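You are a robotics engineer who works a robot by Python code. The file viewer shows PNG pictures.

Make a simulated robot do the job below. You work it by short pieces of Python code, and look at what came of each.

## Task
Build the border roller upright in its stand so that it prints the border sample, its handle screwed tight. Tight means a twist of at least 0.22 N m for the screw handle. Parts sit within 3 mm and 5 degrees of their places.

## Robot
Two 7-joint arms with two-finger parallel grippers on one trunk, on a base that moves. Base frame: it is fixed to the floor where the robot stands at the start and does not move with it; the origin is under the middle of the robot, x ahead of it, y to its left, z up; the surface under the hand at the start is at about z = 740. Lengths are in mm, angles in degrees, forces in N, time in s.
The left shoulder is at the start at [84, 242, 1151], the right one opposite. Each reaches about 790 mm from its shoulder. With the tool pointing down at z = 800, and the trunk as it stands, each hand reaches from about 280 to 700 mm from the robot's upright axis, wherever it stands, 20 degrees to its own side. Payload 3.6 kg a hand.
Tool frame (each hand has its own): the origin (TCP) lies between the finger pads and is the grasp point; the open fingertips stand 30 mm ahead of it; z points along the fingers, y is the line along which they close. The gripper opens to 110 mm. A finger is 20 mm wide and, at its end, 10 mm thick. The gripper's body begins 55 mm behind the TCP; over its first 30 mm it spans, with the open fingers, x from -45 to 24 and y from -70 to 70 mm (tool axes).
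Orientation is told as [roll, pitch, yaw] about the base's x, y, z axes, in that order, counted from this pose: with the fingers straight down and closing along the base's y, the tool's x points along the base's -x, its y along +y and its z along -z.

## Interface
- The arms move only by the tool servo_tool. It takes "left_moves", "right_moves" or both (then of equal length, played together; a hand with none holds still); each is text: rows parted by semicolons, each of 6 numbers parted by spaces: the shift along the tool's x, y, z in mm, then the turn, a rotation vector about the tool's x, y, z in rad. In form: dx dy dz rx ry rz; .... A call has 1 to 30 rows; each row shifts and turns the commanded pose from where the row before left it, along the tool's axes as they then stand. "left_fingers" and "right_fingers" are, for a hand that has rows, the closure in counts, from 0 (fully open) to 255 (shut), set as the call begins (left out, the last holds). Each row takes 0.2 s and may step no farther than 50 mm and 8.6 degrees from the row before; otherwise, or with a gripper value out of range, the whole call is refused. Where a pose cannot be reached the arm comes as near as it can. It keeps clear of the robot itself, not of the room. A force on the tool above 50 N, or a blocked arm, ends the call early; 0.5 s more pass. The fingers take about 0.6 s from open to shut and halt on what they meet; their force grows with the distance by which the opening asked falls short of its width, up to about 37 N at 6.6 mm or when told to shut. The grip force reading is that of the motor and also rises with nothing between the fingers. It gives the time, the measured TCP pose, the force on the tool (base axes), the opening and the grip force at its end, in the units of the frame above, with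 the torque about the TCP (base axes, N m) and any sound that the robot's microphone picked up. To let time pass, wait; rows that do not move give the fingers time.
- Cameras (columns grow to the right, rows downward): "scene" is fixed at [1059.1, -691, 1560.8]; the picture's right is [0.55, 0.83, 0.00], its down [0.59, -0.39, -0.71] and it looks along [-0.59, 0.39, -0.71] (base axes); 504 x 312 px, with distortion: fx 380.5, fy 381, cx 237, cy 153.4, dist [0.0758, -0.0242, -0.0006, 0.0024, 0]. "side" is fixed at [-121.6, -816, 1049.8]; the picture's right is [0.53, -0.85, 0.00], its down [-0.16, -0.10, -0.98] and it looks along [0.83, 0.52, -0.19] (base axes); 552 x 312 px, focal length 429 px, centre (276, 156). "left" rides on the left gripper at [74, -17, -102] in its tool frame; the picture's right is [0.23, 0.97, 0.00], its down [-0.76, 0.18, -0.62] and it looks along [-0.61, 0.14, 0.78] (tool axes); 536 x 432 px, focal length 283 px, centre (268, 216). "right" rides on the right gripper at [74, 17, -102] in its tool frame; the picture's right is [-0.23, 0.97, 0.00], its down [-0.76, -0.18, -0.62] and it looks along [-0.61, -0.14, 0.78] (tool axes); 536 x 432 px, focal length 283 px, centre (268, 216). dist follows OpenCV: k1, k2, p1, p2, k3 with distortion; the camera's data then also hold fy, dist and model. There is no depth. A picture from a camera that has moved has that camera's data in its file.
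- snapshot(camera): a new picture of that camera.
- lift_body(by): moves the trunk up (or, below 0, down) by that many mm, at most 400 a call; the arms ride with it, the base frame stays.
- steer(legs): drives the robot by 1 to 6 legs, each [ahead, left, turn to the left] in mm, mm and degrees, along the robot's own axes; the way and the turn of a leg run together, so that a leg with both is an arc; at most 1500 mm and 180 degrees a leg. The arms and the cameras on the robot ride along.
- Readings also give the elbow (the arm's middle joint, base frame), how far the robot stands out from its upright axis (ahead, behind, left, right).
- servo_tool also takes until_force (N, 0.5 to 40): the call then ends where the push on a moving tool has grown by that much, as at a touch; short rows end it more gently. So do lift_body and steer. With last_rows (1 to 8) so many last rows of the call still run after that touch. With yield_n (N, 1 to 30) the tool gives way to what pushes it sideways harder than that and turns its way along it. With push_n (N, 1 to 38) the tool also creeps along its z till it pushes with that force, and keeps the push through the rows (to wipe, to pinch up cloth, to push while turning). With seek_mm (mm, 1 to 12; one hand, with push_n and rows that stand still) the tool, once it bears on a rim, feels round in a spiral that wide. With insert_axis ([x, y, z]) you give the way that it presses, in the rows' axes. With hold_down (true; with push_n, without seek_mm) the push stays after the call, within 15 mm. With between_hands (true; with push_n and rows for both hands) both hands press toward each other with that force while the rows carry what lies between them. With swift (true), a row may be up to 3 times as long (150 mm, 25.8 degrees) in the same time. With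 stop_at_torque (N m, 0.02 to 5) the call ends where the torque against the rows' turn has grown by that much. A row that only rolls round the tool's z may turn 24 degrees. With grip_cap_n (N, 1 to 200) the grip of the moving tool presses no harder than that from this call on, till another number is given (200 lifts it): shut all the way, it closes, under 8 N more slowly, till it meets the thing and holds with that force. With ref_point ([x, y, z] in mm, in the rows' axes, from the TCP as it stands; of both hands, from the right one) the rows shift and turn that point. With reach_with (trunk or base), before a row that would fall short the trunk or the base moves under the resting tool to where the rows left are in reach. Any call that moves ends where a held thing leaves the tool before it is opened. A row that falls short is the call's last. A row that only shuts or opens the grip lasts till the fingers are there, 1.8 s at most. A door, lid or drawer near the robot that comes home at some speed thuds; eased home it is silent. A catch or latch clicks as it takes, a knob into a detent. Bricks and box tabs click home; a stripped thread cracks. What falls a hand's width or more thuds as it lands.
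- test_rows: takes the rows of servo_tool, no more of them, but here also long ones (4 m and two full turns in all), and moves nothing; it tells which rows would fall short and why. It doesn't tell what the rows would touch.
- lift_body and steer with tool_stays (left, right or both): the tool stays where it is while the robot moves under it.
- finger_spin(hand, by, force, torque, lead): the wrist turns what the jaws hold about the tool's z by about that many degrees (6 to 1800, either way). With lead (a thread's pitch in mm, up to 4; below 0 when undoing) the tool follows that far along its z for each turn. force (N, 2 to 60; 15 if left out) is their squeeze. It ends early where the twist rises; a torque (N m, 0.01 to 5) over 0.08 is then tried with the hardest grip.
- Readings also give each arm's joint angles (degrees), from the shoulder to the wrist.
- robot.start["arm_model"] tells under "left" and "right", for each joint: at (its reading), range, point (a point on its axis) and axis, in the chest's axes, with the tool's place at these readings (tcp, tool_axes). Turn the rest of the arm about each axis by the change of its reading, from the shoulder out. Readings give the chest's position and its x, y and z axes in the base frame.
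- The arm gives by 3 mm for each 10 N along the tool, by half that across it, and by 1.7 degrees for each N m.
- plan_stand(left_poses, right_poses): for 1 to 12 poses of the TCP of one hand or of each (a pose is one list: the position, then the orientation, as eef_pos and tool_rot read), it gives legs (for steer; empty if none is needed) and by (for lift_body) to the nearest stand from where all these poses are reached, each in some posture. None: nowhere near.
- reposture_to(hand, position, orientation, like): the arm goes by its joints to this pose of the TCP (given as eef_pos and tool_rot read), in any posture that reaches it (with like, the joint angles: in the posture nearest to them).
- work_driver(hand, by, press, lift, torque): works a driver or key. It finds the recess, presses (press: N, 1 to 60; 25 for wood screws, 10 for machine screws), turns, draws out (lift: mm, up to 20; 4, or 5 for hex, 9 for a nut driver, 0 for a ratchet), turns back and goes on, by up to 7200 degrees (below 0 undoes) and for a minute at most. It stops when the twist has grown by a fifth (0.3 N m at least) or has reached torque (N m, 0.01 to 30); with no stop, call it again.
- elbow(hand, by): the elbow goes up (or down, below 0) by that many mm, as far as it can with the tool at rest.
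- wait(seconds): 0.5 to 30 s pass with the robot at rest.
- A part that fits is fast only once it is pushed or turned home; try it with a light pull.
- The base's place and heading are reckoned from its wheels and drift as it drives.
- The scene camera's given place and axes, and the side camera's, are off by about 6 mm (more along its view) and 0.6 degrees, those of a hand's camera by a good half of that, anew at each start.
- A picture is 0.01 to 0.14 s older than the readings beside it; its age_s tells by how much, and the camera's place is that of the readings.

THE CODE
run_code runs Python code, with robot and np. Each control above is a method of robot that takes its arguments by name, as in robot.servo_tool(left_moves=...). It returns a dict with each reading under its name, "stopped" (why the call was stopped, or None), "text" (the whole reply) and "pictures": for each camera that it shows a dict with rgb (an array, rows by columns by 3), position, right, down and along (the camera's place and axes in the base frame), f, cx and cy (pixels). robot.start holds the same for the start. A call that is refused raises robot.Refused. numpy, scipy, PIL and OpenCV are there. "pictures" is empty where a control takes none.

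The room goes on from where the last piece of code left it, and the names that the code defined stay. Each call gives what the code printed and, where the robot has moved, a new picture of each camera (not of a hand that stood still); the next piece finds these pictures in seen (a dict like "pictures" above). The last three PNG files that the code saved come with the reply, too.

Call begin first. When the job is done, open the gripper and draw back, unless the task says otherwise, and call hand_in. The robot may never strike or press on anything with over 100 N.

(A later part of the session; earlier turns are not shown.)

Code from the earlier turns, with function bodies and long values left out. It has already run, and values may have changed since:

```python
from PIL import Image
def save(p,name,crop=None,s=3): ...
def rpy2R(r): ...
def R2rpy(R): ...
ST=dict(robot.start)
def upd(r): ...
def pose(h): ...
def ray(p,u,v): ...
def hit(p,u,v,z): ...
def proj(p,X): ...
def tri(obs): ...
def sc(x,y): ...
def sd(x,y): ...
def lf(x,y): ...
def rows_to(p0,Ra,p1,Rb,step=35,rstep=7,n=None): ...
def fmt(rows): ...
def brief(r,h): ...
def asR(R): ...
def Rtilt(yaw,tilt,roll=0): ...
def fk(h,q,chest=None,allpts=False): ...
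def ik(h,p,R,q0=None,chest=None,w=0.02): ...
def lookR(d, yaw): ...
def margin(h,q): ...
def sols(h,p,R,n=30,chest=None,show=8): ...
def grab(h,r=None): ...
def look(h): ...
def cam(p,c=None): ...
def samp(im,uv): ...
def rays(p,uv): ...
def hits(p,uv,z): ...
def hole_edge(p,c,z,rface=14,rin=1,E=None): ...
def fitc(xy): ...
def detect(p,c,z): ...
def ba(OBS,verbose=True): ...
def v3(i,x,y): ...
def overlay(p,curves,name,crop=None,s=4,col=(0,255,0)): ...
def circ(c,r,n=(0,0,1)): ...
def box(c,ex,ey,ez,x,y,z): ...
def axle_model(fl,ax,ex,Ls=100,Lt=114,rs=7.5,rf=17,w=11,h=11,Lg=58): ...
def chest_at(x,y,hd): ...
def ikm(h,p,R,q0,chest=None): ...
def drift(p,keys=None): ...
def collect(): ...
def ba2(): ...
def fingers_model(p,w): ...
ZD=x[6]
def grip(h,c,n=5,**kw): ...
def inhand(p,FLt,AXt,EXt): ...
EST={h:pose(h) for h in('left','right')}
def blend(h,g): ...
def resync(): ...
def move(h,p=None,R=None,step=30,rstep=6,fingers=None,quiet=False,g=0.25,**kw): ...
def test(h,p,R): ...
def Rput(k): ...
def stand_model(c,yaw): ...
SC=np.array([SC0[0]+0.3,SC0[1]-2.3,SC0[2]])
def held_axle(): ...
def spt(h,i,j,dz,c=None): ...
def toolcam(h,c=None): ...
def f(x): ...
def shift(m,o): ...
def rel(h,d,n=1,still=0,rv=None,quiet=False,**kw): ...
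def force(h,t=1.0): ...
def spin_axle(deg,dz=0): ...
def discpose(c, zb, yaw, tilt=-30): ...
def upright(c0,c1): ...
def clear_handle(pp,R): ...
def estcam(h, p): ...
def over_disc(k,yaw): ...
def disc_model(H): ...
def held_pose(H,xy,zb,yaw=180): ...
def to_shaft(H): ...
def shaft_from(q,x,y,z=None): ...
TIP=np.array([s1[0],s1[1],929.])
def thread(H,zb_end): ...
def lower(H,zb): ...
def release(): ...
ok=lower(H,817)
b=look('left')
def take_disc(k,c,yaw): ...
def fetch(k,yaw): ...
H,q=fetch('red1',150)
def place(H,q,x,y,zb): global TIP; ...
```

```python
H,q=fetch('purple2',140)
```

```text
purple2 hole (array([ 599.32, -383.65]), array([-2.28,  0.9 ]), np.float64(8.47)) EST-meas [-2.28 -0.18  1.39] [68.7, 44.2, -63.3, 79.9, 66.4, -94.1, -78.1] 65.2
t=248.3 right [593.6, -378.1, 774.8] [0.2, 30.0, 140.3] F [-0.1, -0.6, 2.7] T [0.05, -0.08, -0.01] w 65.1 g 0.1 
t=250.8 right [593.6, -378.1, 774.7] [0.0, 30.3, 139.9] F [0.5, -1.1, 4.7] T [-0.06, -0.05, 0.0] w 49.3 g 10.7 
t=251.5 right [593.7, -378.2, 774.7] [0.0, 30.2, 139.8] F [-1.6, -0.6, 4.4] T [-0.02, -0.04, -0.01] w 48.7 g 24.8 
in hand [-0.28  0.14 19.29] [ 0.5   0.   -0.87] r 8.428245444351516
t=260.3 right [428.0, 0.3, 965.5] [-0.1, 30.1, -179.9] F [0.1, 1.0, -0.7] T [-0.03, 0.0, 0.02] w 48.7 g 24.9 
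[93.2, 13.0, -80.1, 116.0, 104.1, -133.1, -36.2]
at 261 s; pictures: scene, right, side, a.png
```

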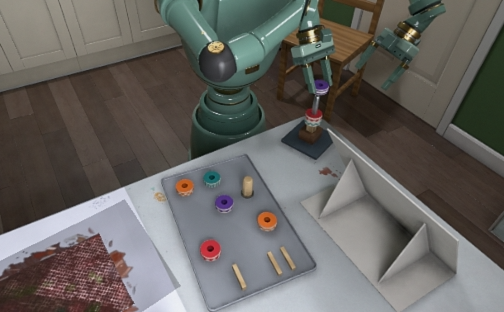

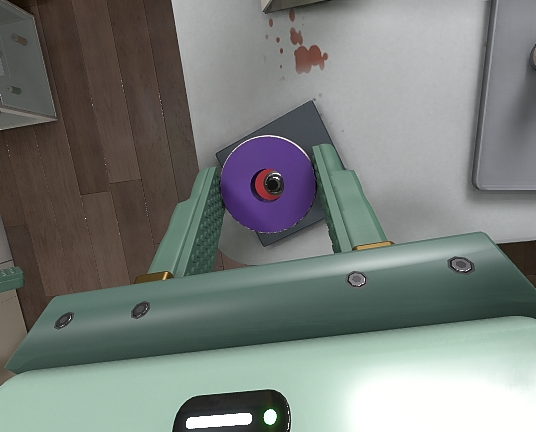

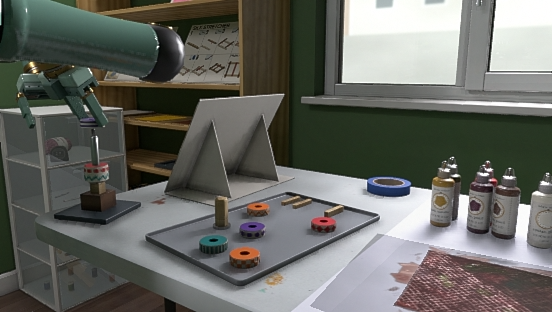

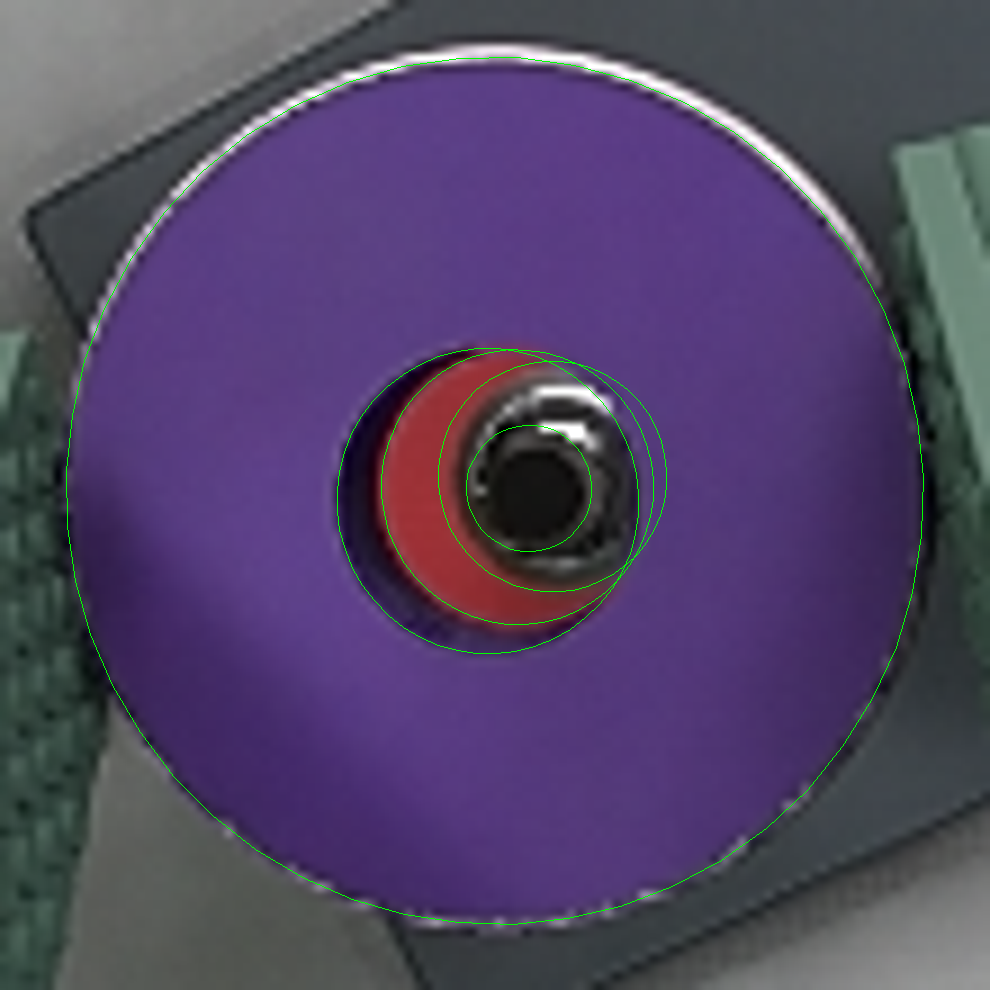

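```python
print(place(H,q,565,478,849.3))
```

```text
[436.05  -1.64 913.  ]
t=266.1 right [425.8, -1.6, 924.4] [-0.1, 30.1, -179.9] F [-0.2, 0.8, -0.3] T [0.04, 0.01, 0.0] w 48.7 g 25.2 
dF [-0.6 -1.5  0.2]
t=269.1 right [425.4, -2.1, 885.9] [-0.1, 30.1, -179.9] F [0.6, 0.0, -1.0] T [0.07, -0.02, 0.03] w 48.7 g 25.0 
t=271.1 right [426.1, -2.6, 881.5] [-0.2, 30.1, -180.0] F [0.1, -0.1, -0.2] T [0.01, 0.01, 0.0] w 48.7 g 24.2 STOP:stopped in row 7 (right hand): the force on the tool changed by as much as was asked; the commanded pose now lies on the row's line, as far along as the tool got
disc bottom 848.6728305394294 expected 849.3
t=272.3 right [425.8, -2.7, 881.4] [0.0, 29.8, -180.0] F [0.2, 0.7, -0.3] T [0.03, -0.01, -0.01] w 65.0 g 0.1 
True
at 276 s; pictures: scene, right, side, c.png
```

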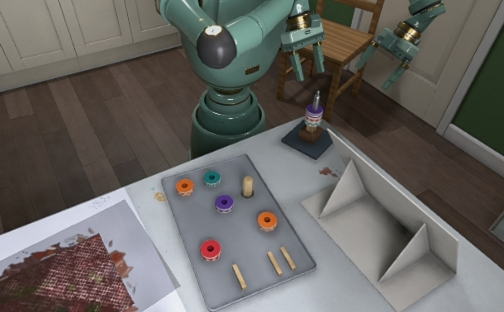

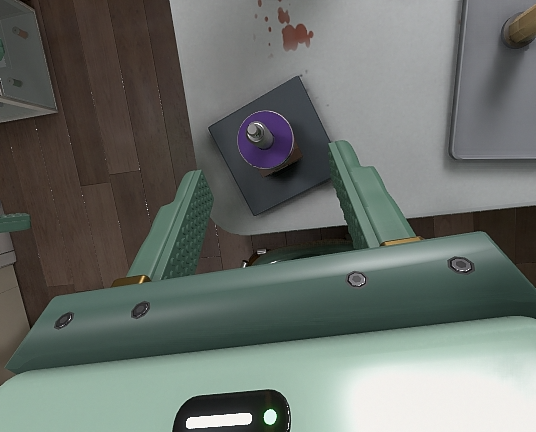

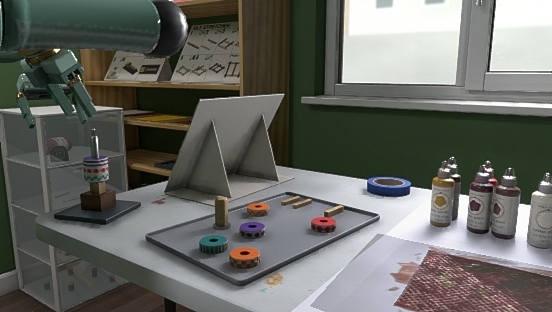

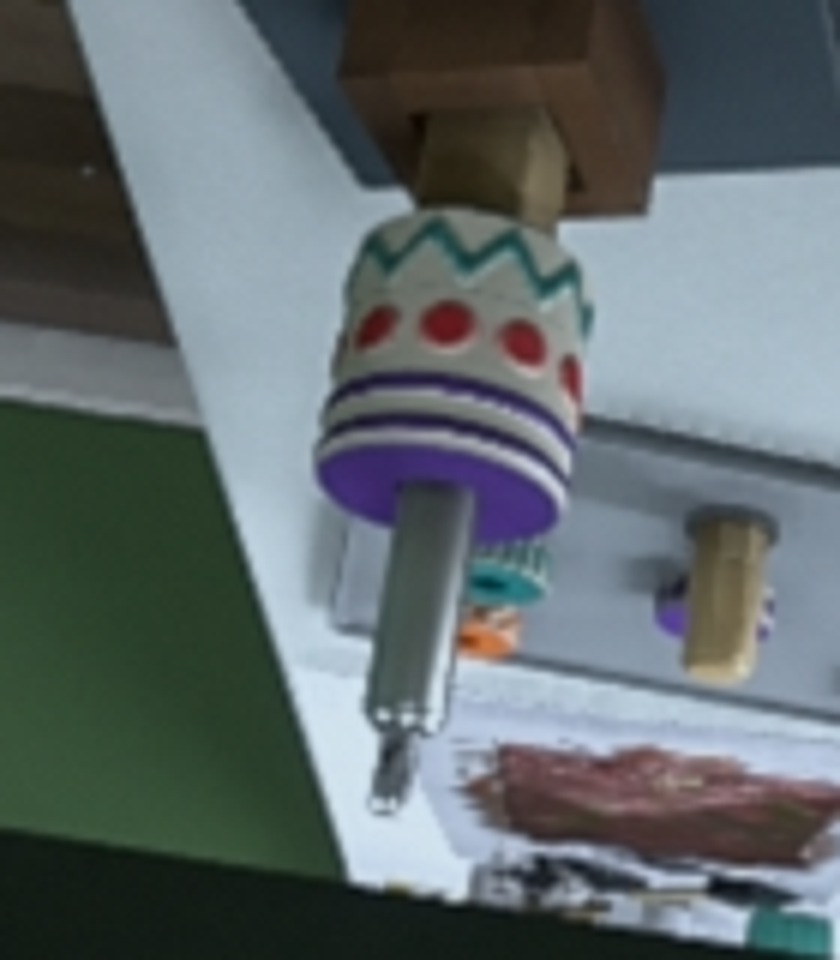

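```python
def discpose(c,zb,yaw,tilt=-30):
    R=Rtilt(yaw,tilt);return np.array([c[0],c[1],zb+4.4])-R@np.array([-6.3,0,30]),R
H,q=fetch('orange1',135)
```

```text
orange1 hole (array([ 400.65, -427.99]), array([ 0.94, -0.81]), np.float64(8.38)) EST-meas [ 1.5  -0.57 -1.05] [60.4, 79.1, -74.2, 126.4, 66.2, -94.1, -50.4] 65.0
t=286.2 right [392.1, -421.3, 775.6] [0.1, 29.9, 135.1] F [0.3, -0.6, 0.9] T [0.0, -0.03, 0.03] w 65.0 g 0.0 
t=288.8 right [392.9, -422.1, 774.9] [0.0, 29.9, 135.0] F [-0.7, 0.3, 1.2] T [0.02, 0.01, -0.03] w 48.8 g 10.7 
t=289.5 right [393.0, -422.3, 774.9] [0.0, 30.0, 135.0] F [-0.4, 1.8, 1.3] T [-0.02, 0.03, 0.01] w 48.7 g 25.5 
in hand [-0.95 -0.02 19.87] [ 0.5   0.   -0.87] r 8.45981434267237
t=299.4 right [427.4, -2.2, 967.2] [0.1, 30.1, -179.8] F [-0.2, -1.4, 0.0] T [-0.05, 0.0, 0.01] w 48.7 g 25.2 
[95.7, 13.5, -82.3, 116.2, 103.8, -129.7, -37.1]
at 300 s; pictures: scene, right, side, a.png
```

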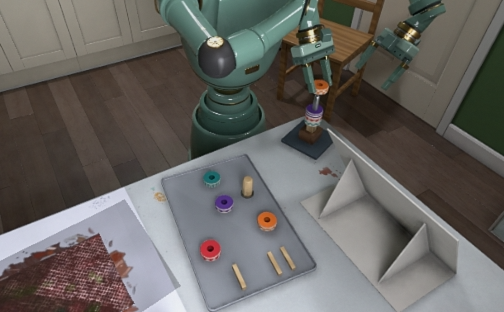

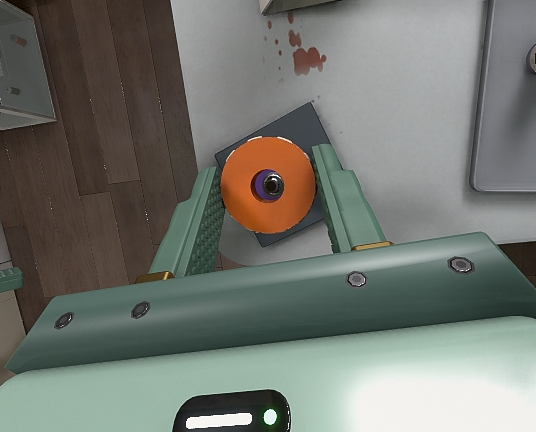

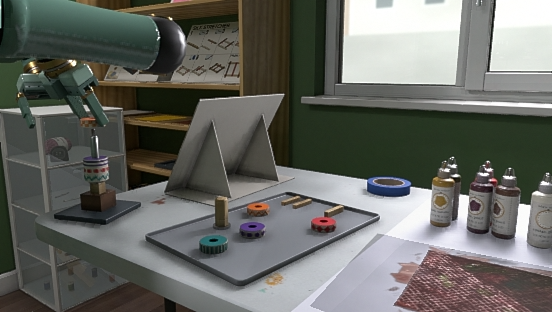

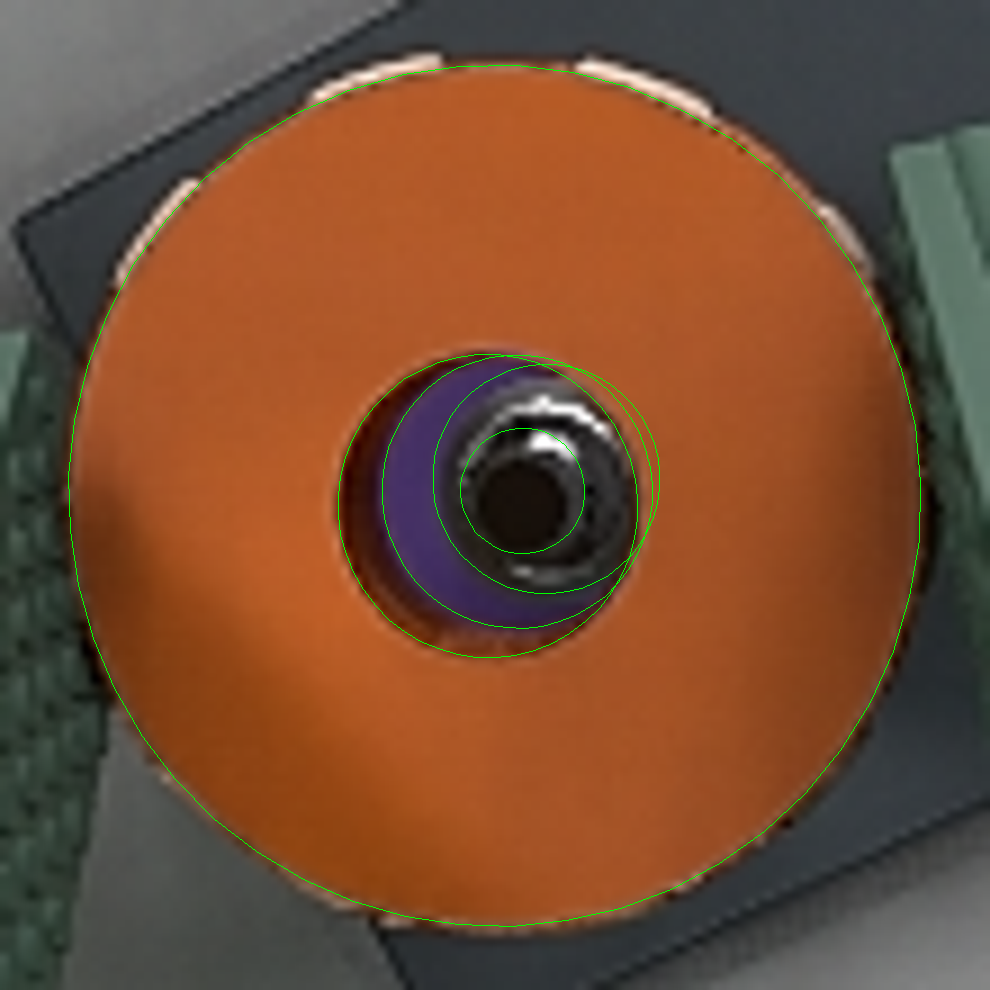

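```python
ok=place(H,q,549,490,865.);print(ok)
if ok: H,q=fetch('red2',145)
```

```text
[435.32  -1.73 913.  ]
t=305.3 right [425.8, -1.0, 927.4] [0.1, 30.1, -179.8] F [0.6, -0.4, -0.8] T [0.02, 0.03, 0.01] w 48.2 g 24.9 
dF [-0.3  0.2  0.2]
t=307.4 right [425.9, -2.5, 904.2] [0.1, 30.1, -179.8] F [0.4, 0.2, -0.4] T [-0.02, 0.0, 0.02] w 48.2 g 25.0 
t=309.6 right [425.8, -0.9, 898.2] [0.1, 30.3, -179.9] F [-0.3, -0.3, 1.6] T [0.03, -0.05, -0.01] w 48.1 g 25.0 STOP:stopped in row 8 (right hand): the force on the tool changed by as much as was asked; the commanded pose now lies on the row's line, as far along as the tool got
disc bottom 864.5612954797122 expected 865.0
t=310.8 right [425.6, -1.5, 897.5] [0.2, 30.2, -179.8] F [0.7, -0.1, 0.6] T [0.0, -0.01, 0.02] w 64.4 g 0.0 
True
red2 hole (array([ 609.45, -468.92]), array([1.24, 0.54]), np.float64(8.46)) EST-meas [1.5  1.41 0.85] [70.2, 52.3, -64.8, 73.7, 68.8, -79.0, -97.8] 64.4
t=325.1 right [599.9, -464.0, 775.1] [-0.1, 30.1, 145.0] F [0.3, -1.0, 0.1] T [-0.01, 0.01, -0.01] w 64.4 g 0.0 
t=327.7 right [600.4, -463.8, 776.8] [-0.1, 29.9, 145.1] F [0.7, 0.0, 0.4] T [0.0, -0.01, 0.01] w 48.2 g 10.5 
t=328.4 right [599.2, -463.0, 775.1] [0.0, 29.8, 145.1] F [0.0, -0.1, 0.0] T [0.02, 0.03, 0.04] w 47.8 g 24.2 
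in hand [-0.15  0.08 20.28] [ 0.5  -0.   -0.87] r 8.46155957335462
t=337.7 right [425.6, -1.6, 968.1] [-0.1, 29.8, 180.0] F [0.0, 0.1, -0.8] T [-0.01, 0.01, -0.02] w 47.8 g 24.1 
[98.0, 13.7, -83.8, 116.3, 104.0, -126.9, -37.5]
at 338 s; pictures: scene, side, c.png, a.png
```

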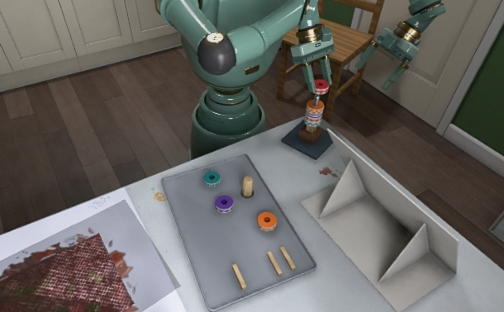

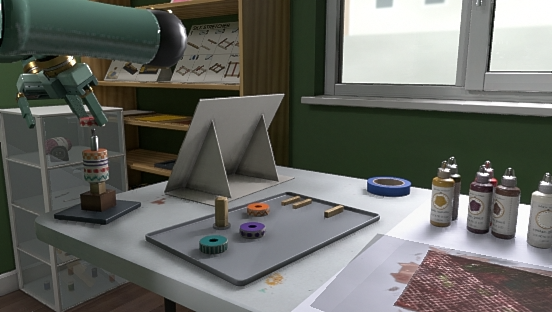

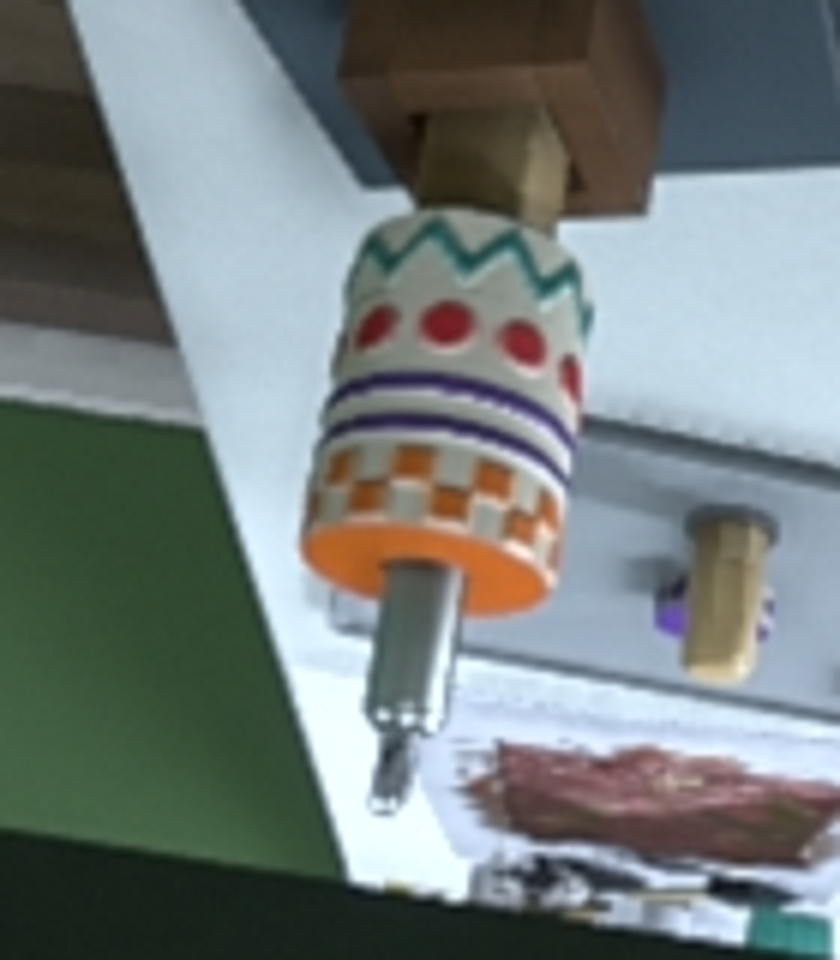

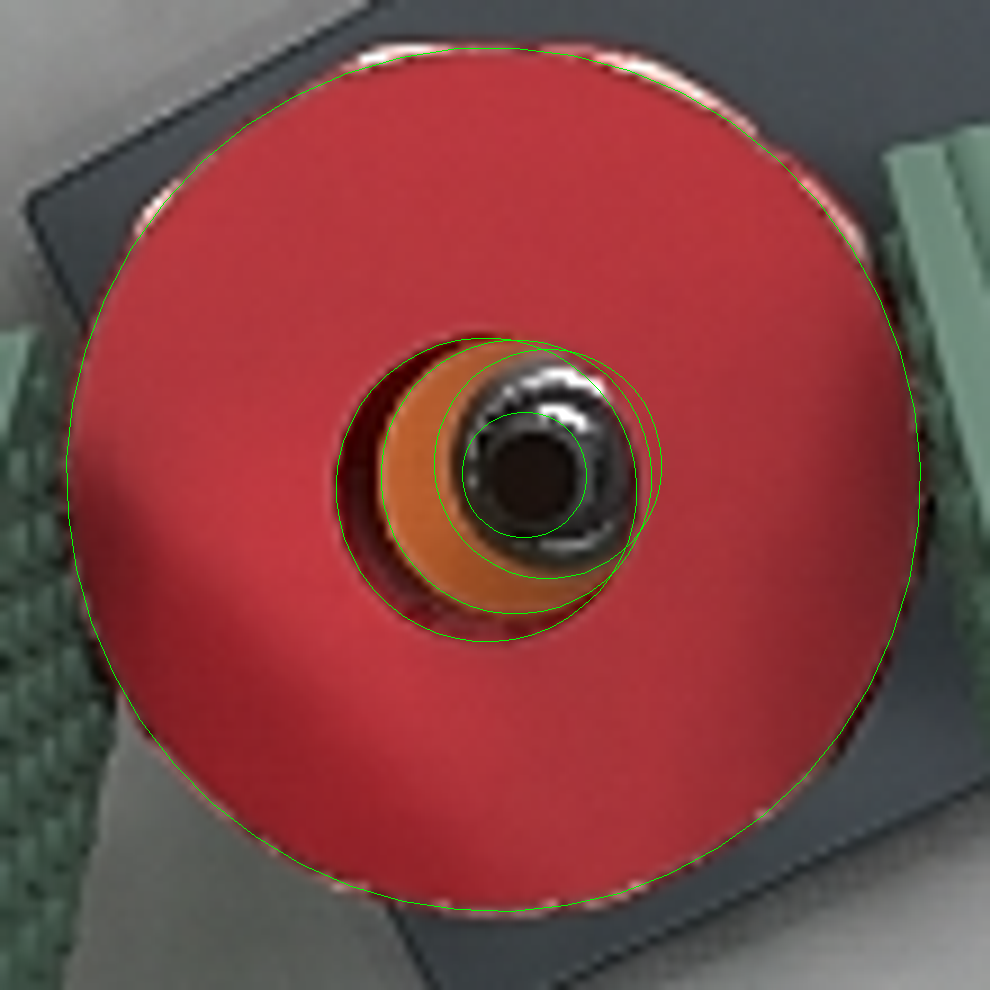

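```python
ok=place(H,q,559,461,880.8);print(ok)
if ok: H,q=fetch('teal1',150)
```

```text
[435.43  -2.58 913.  ]
t=343.4 right [426.6, -1.6, 925.4] [-0.2, 29.6, 180.0] F [0.2, 0.6, -0.9] T [0.0, 0.01, -0.02] w 47.8 g 24.4 
dF [1.6 0.8 0.5]
t=344.8 right [425.0, -1.8, 919.4] [-0.1, 29.7, 180.0] F [0.3, 0.6, -1.4] T [0.01, 0.0, 0.01] w 47.8 g 24.7 
t=347.1 right [426.0, -1.8, 915.1] [-0.1, 30.1, 180.0] F [0.8, -0.1, 2.2] T [-0.05, -0.12, 0.02] w 47.8 g 24.4 STOP:stopped in row 9 (right hand): the force on the tool changed by as much as was asked; the commanded pose now lies on the row's line, as far along as the tool got
disc bottom 881.4774228294126 expected 880.8
t=348.2 right [425.6, -1.9, 915.1] [-0.1, 30.1, 180.0] F [-0.1, 0.6, 0.2] T [0.0, 0.03, -0.01] w 64.7 g 0.0 
True
teal1 hole (array([ 414.92, -349.53]), array([-0.  , -0.85]), np.float64(8.38)) EST-meas [ 0.27 -1.98  0.35] [68.7, 70.6, -82.9, 129.7, 64.7, -96.6, -54.3] 64.7
t=361.4 right [407.4, -344.7, 774.8] [0.3, 29.7, 150.2] F [-0.2, -0.2, 0.8] T [0.01, -0.02, -0.02] w 64.7 g 0.1 
t=363.7 right [407.1, -344.3, 774.6] [0.0, 30.2, 149.8] F [-0.3, -0.7, 1.6] T [-0.02, -0.01, -0.02] w 49.1 g 10.6 
t=364.4 right [407.0, -344.7, 774.6] [0.0, 30.1, 150.0] F [0.5, 1.8, 1.3] T [0.01, 0.01, -0.03] w 48.8 g 25.0 
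in hand [-1.32  0.05 19.57] [ 0.5   0.   -0.87] r 8.44089030024372
t=372.2 right [426.2, -1.3, 968.2] [0.2, 29.8, -179.8] F [0.1, 0.4, 1.1] T [0.02, -0.03, 0.01] w 48.8 g 24.1 
[99.9, 13.9, -85.6, 116.3, 103.7, -124.4, -38.0]
at 373 s; pictures: scene, side, c.png, a.png
```

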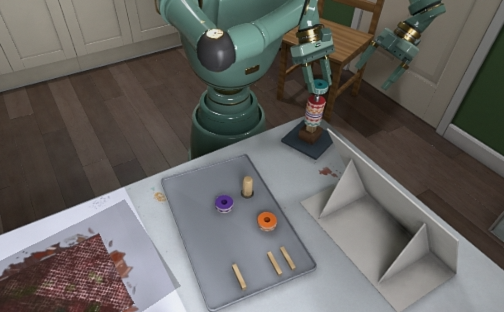

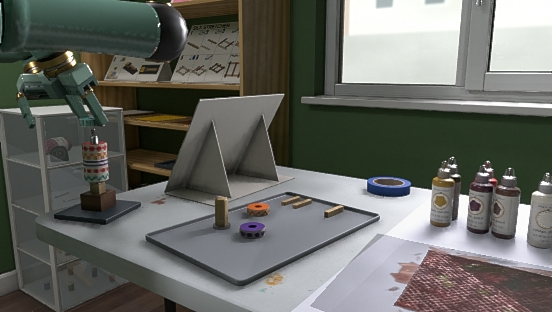

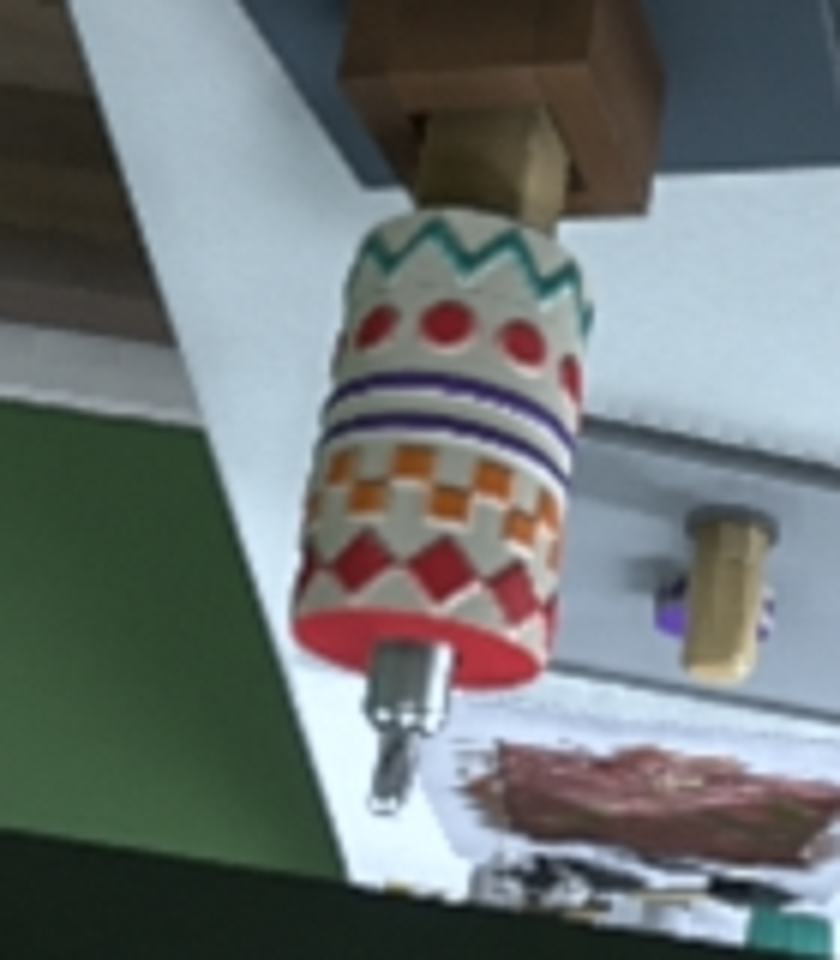

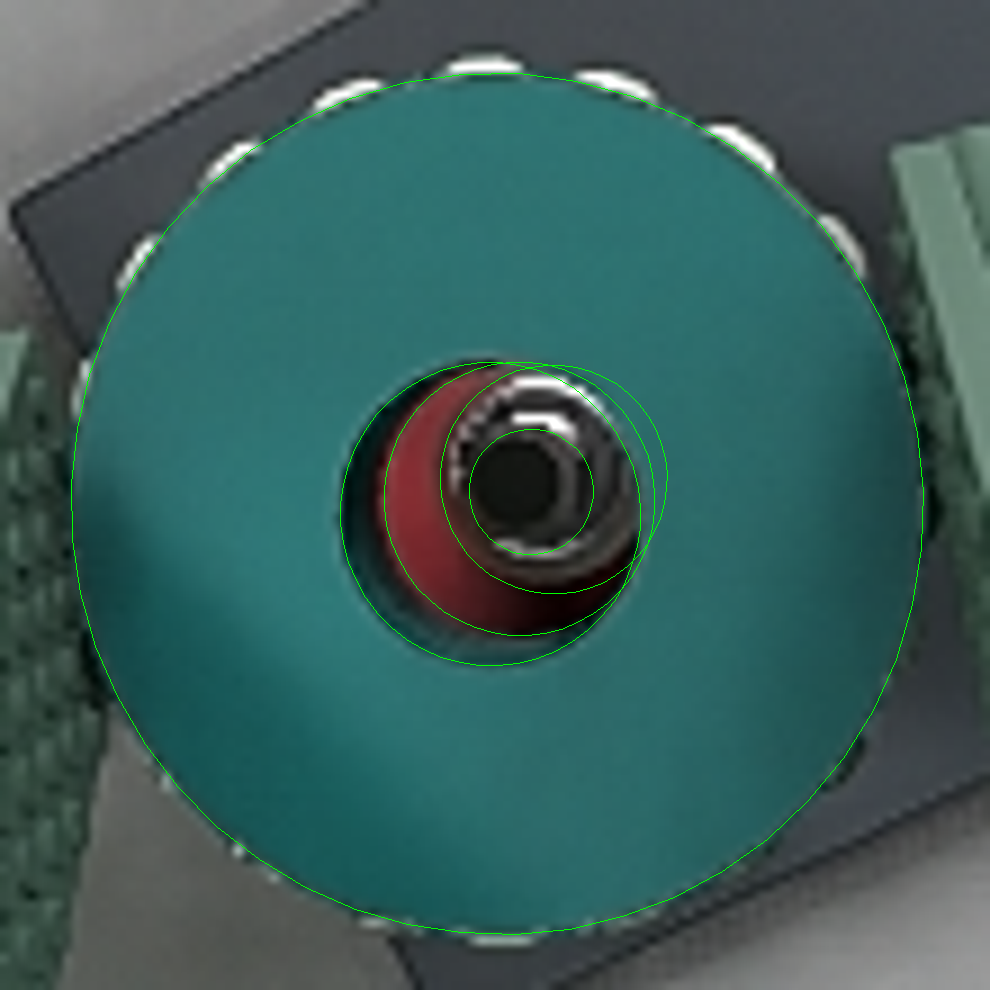

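```python
ok=place(H,q,541,469,897.);print(ok)
```

```text
[436.36  -1.89 913.  ]
t=377.1 right [427.0, -2.8, 935.2] [-0.1, 29.8, 180.0] F [-0.1, 0.4, 0.9] T [0.02, 0.01, 0.02] w 48.8 g 24.2 
dF [-0.2  1.6 -0.1]
t=379.8 right [427.3, -2.1, 930.0] [-0.3, 30.1, 179.9] F [-0.1, 0.8, 1.2] T [0.07, -0.03, 0.01] w 48.8 g 24.4 STOP:stopped in row 8 (right hand): the force on the tool changed by as much as was asked; the commanded pose now lies on the row's line, as far along as the tool got
disc bottom 896.4113626373272 expected 897.0
t=380.9 right [426.4, -3.7, 929.7] [-0.1, 30.0, 179.9] F [-0.8, 0.3, 0.1] T [-0.02, 0.0, 0.0] w 64.5 g 0.2 
True
at 385 s; pictures: scene, right, side, c.png
```

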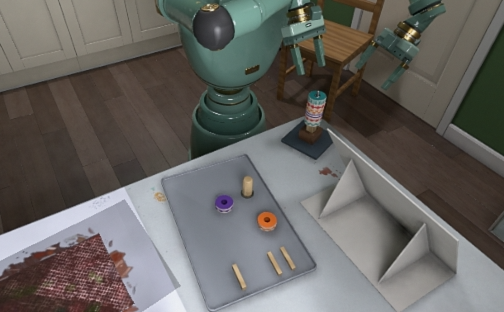

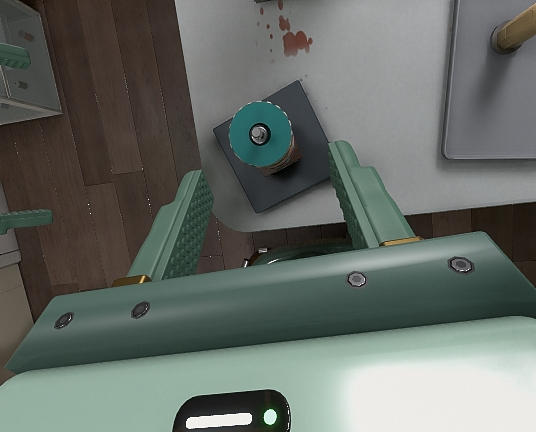

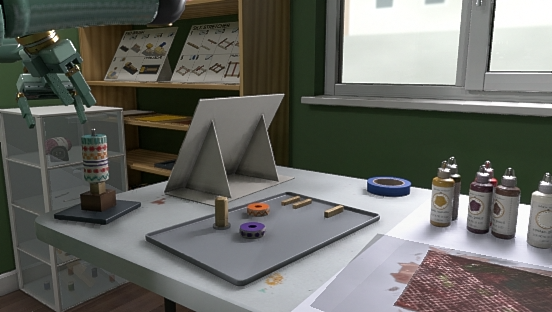

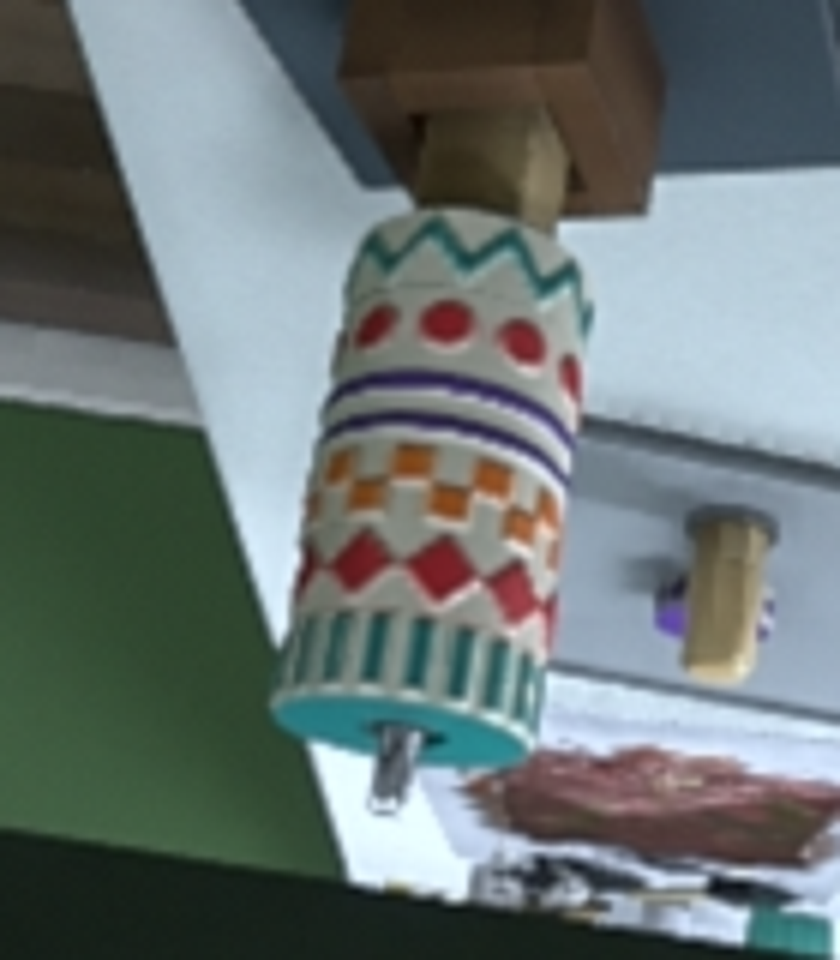

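```python
a=np.radians(-105);Lv=np.array([SC[0]-115*np.cos(a),SC[1]-115*np.sin(a),900])
move('left',Lv,Rtilt(-105,50),step=20,rstep=5);print(ST['left_joint angles'],ST['left_elbow'])
b=look('left')
def unwrap(p,c,z0=815,z1=916,span=60,lean=(0,0)):
    q=cam(p);h=np.degrees(np.arctan2(*(q['position'][:2]-c[:2])[::-1]))
    th=np.arange(round(h)-span,round(h)+span,0.25);zs=np.arange(z1,z0,-0.125)
    TH,Z=np.meshgrid(np.radians(th),zs)
    X=np.stack([c[0]+lean[0]*(Z-817)/96+24.2*np.cos(TH),c[1]+lean[1]*(Z-817)/96+24.2*np.sin(TH),Z],-1)
    im=samp(p['rgb'],proj(q,X.reshape(-1,3))).reshape(*TH.shape,3)
    return im,th,zs
C0=np.array([435.3,-1.9])
overlay(b,[circ([*C0,817+16*i],24.2) for i in range(7)],'a.png',(190,70,330,260),6)
im,th,zs=unwrap(b,C0);print(th[0],th[-1]);Image.fromarray(im.astype(np.uint8)).save('b.png')
```

```text
t=386.2 left [462.6, 108.1, 899.8] [0.1, -50.1, -104.8] F [0.0, 0.8, 0.2] T [0.01, 0.01, 0.02] w 110.1 g 0.1 
[79.5, 44.1, -75.5, 92.7, 141.5, -77.4, -47.1] [284.4, 438.9, 1036.9]
19.0 138.75
at 387 s; pictures: scene, left, side, a.png, b.png
```

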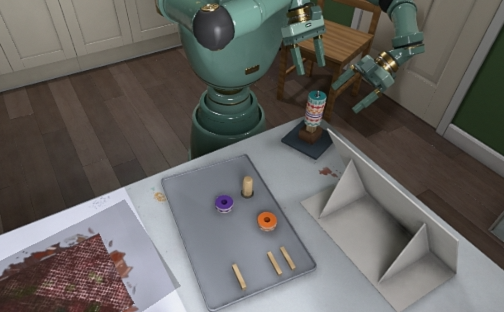

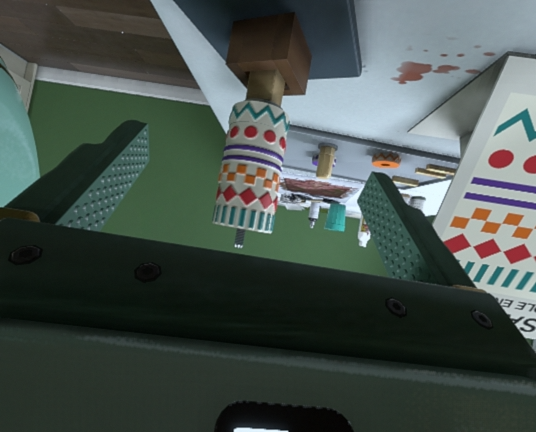

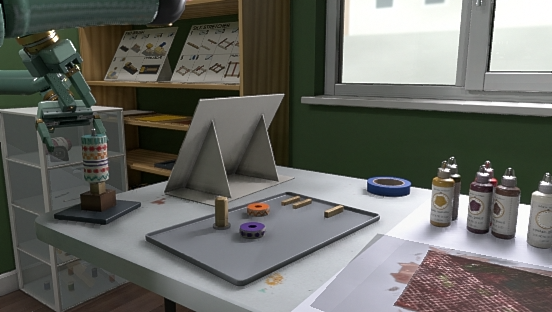

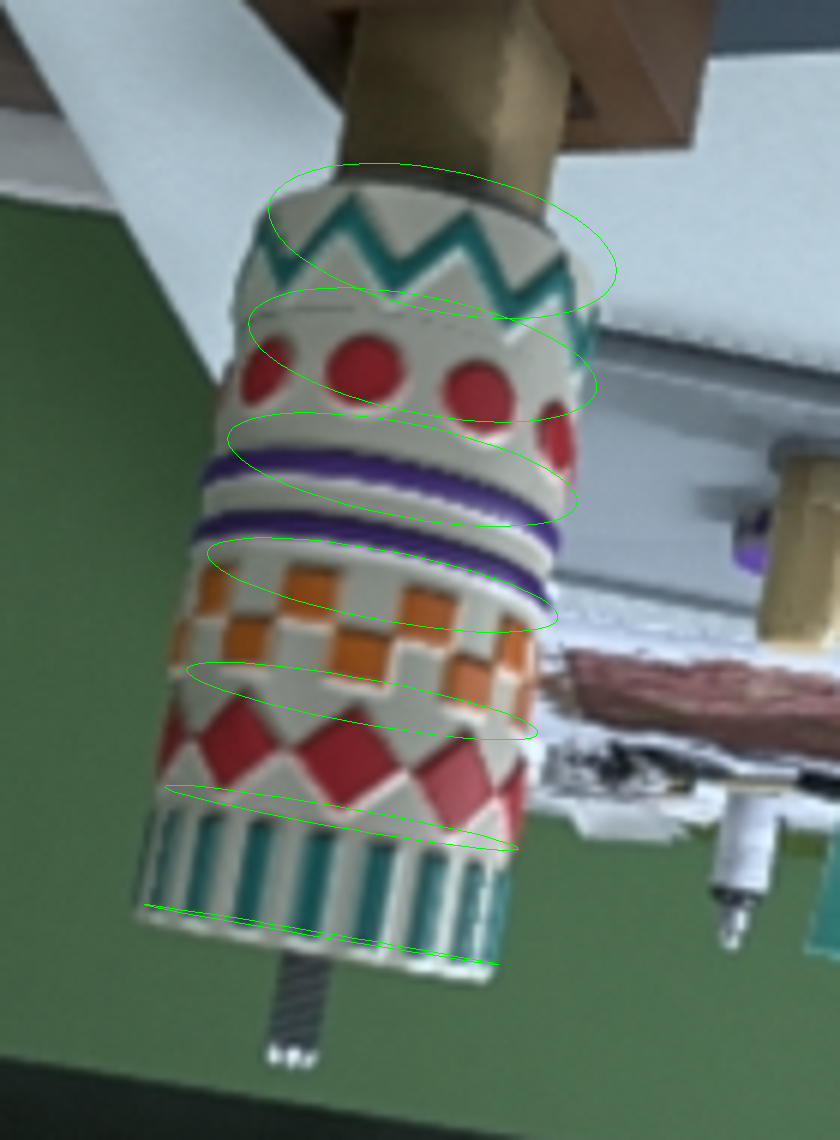

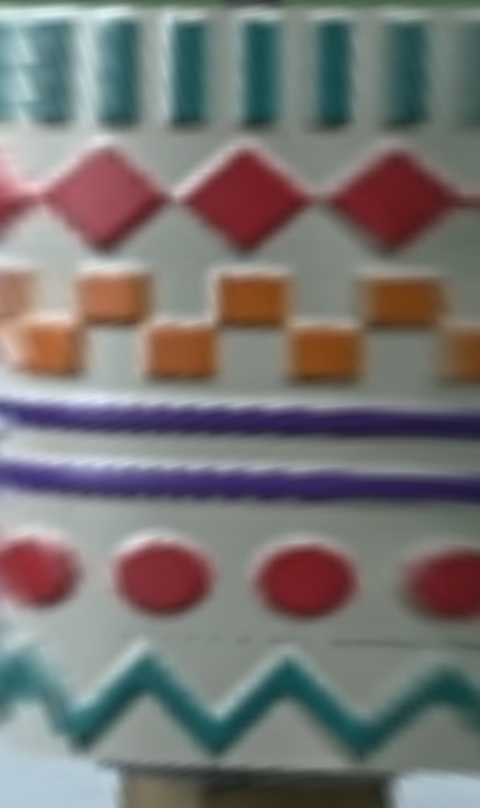

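```python
a=np.radians(-105);Lv=np.array([SC[0]-140*np.cos(a),SC[1]-140*np.sin(a),900])
move('left',Lv,Rtilt(-105,50),step=15,quiet=True)
def phases(name='b.png'):
    b=look('left');q=cam(b);im=b['rgb']
    # axis from the red/teal motifs' symmetry is awkward: fit it from the socket-independent silhouettes by eye if needed
    u,th,zs=unwrap(b,C0,z0=812,z1=920)
    overlay(b,[circ([*C0,817+16*i],24.2) for i in (0,3,6)],'a.png',(190,70,330,260),6)
    Image.fromarray(u.astype(np.uint8)).save(name);print('theta0',th[0]);return b
def twistpose(zb,yaw,tilt=-40):
    R=Rtilt(yaw,tilt);return np.array([C0[0],C0[1],zb+4.6])-R@np.array([-7.3,0,30]),R
for zb in(833,897):
    for y in(185,200):
        pp,R=twistpose(zb,y);q_,e=ikm('right',pp,R,ST['right_joint angles']);print(q_.round(0),round(e),fk('right',q_,None,True)[3].round(0))
pp,R=twistpose(833,186)
move('right',pp+[-45,-5,125],R,step=20,fingers=90)
move('right',pp+[-45,-5,25],R,step=12,until_force=5)
move('right',pp,R,step=5,until_force=4)
p=look('right');overlay(estcam('right',p),[circ([*C0,913],24),circ([*C0,833],24)],'c.png',(130,20,410,260),4)
b=phases()
```

```text
[  85.   16.  -97.  120.   70. -117.  -42.] 0 [ 348. -299. 1031.]
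[  75.   23.  -86.  123.   60. -106.  -70.] 0 [ 320. -337.  987.]
[ 102.   15.  -99.  123.   83. -113.  -38.] 0 [ 363. -293. 1117.]
[  93.   23.  -91.  127.   74. -106.  -62.] 0 [ 349. -335. 1072.]
t=388.2 right [375.6, -7.7, 989.3] [0.2, 39.8, -174.1] F [0.0, 0.4, -0.7] T [0.02, 0.03, 0.0] w 71.4 g 0.0 
t=392.6 right [376.3, -7.4, 890.0] [-0.1, 40.3, -174.2] F [-0.4, 0.5, -0.4] T [0.0, 0.02, -0.02] w 71.4 g 0.0 
t=395.2 right [421.8, -3.4, 865.8] [0.0, 40.3, -174.1] F [0.3, 0.5, -0.3] T [-0.03, 0.01, -0.02] w 71.4 g 0.1 
theta0 18.0
at 396 s; pictures: scene, right, left, side, c.png, a.png, b.png
```

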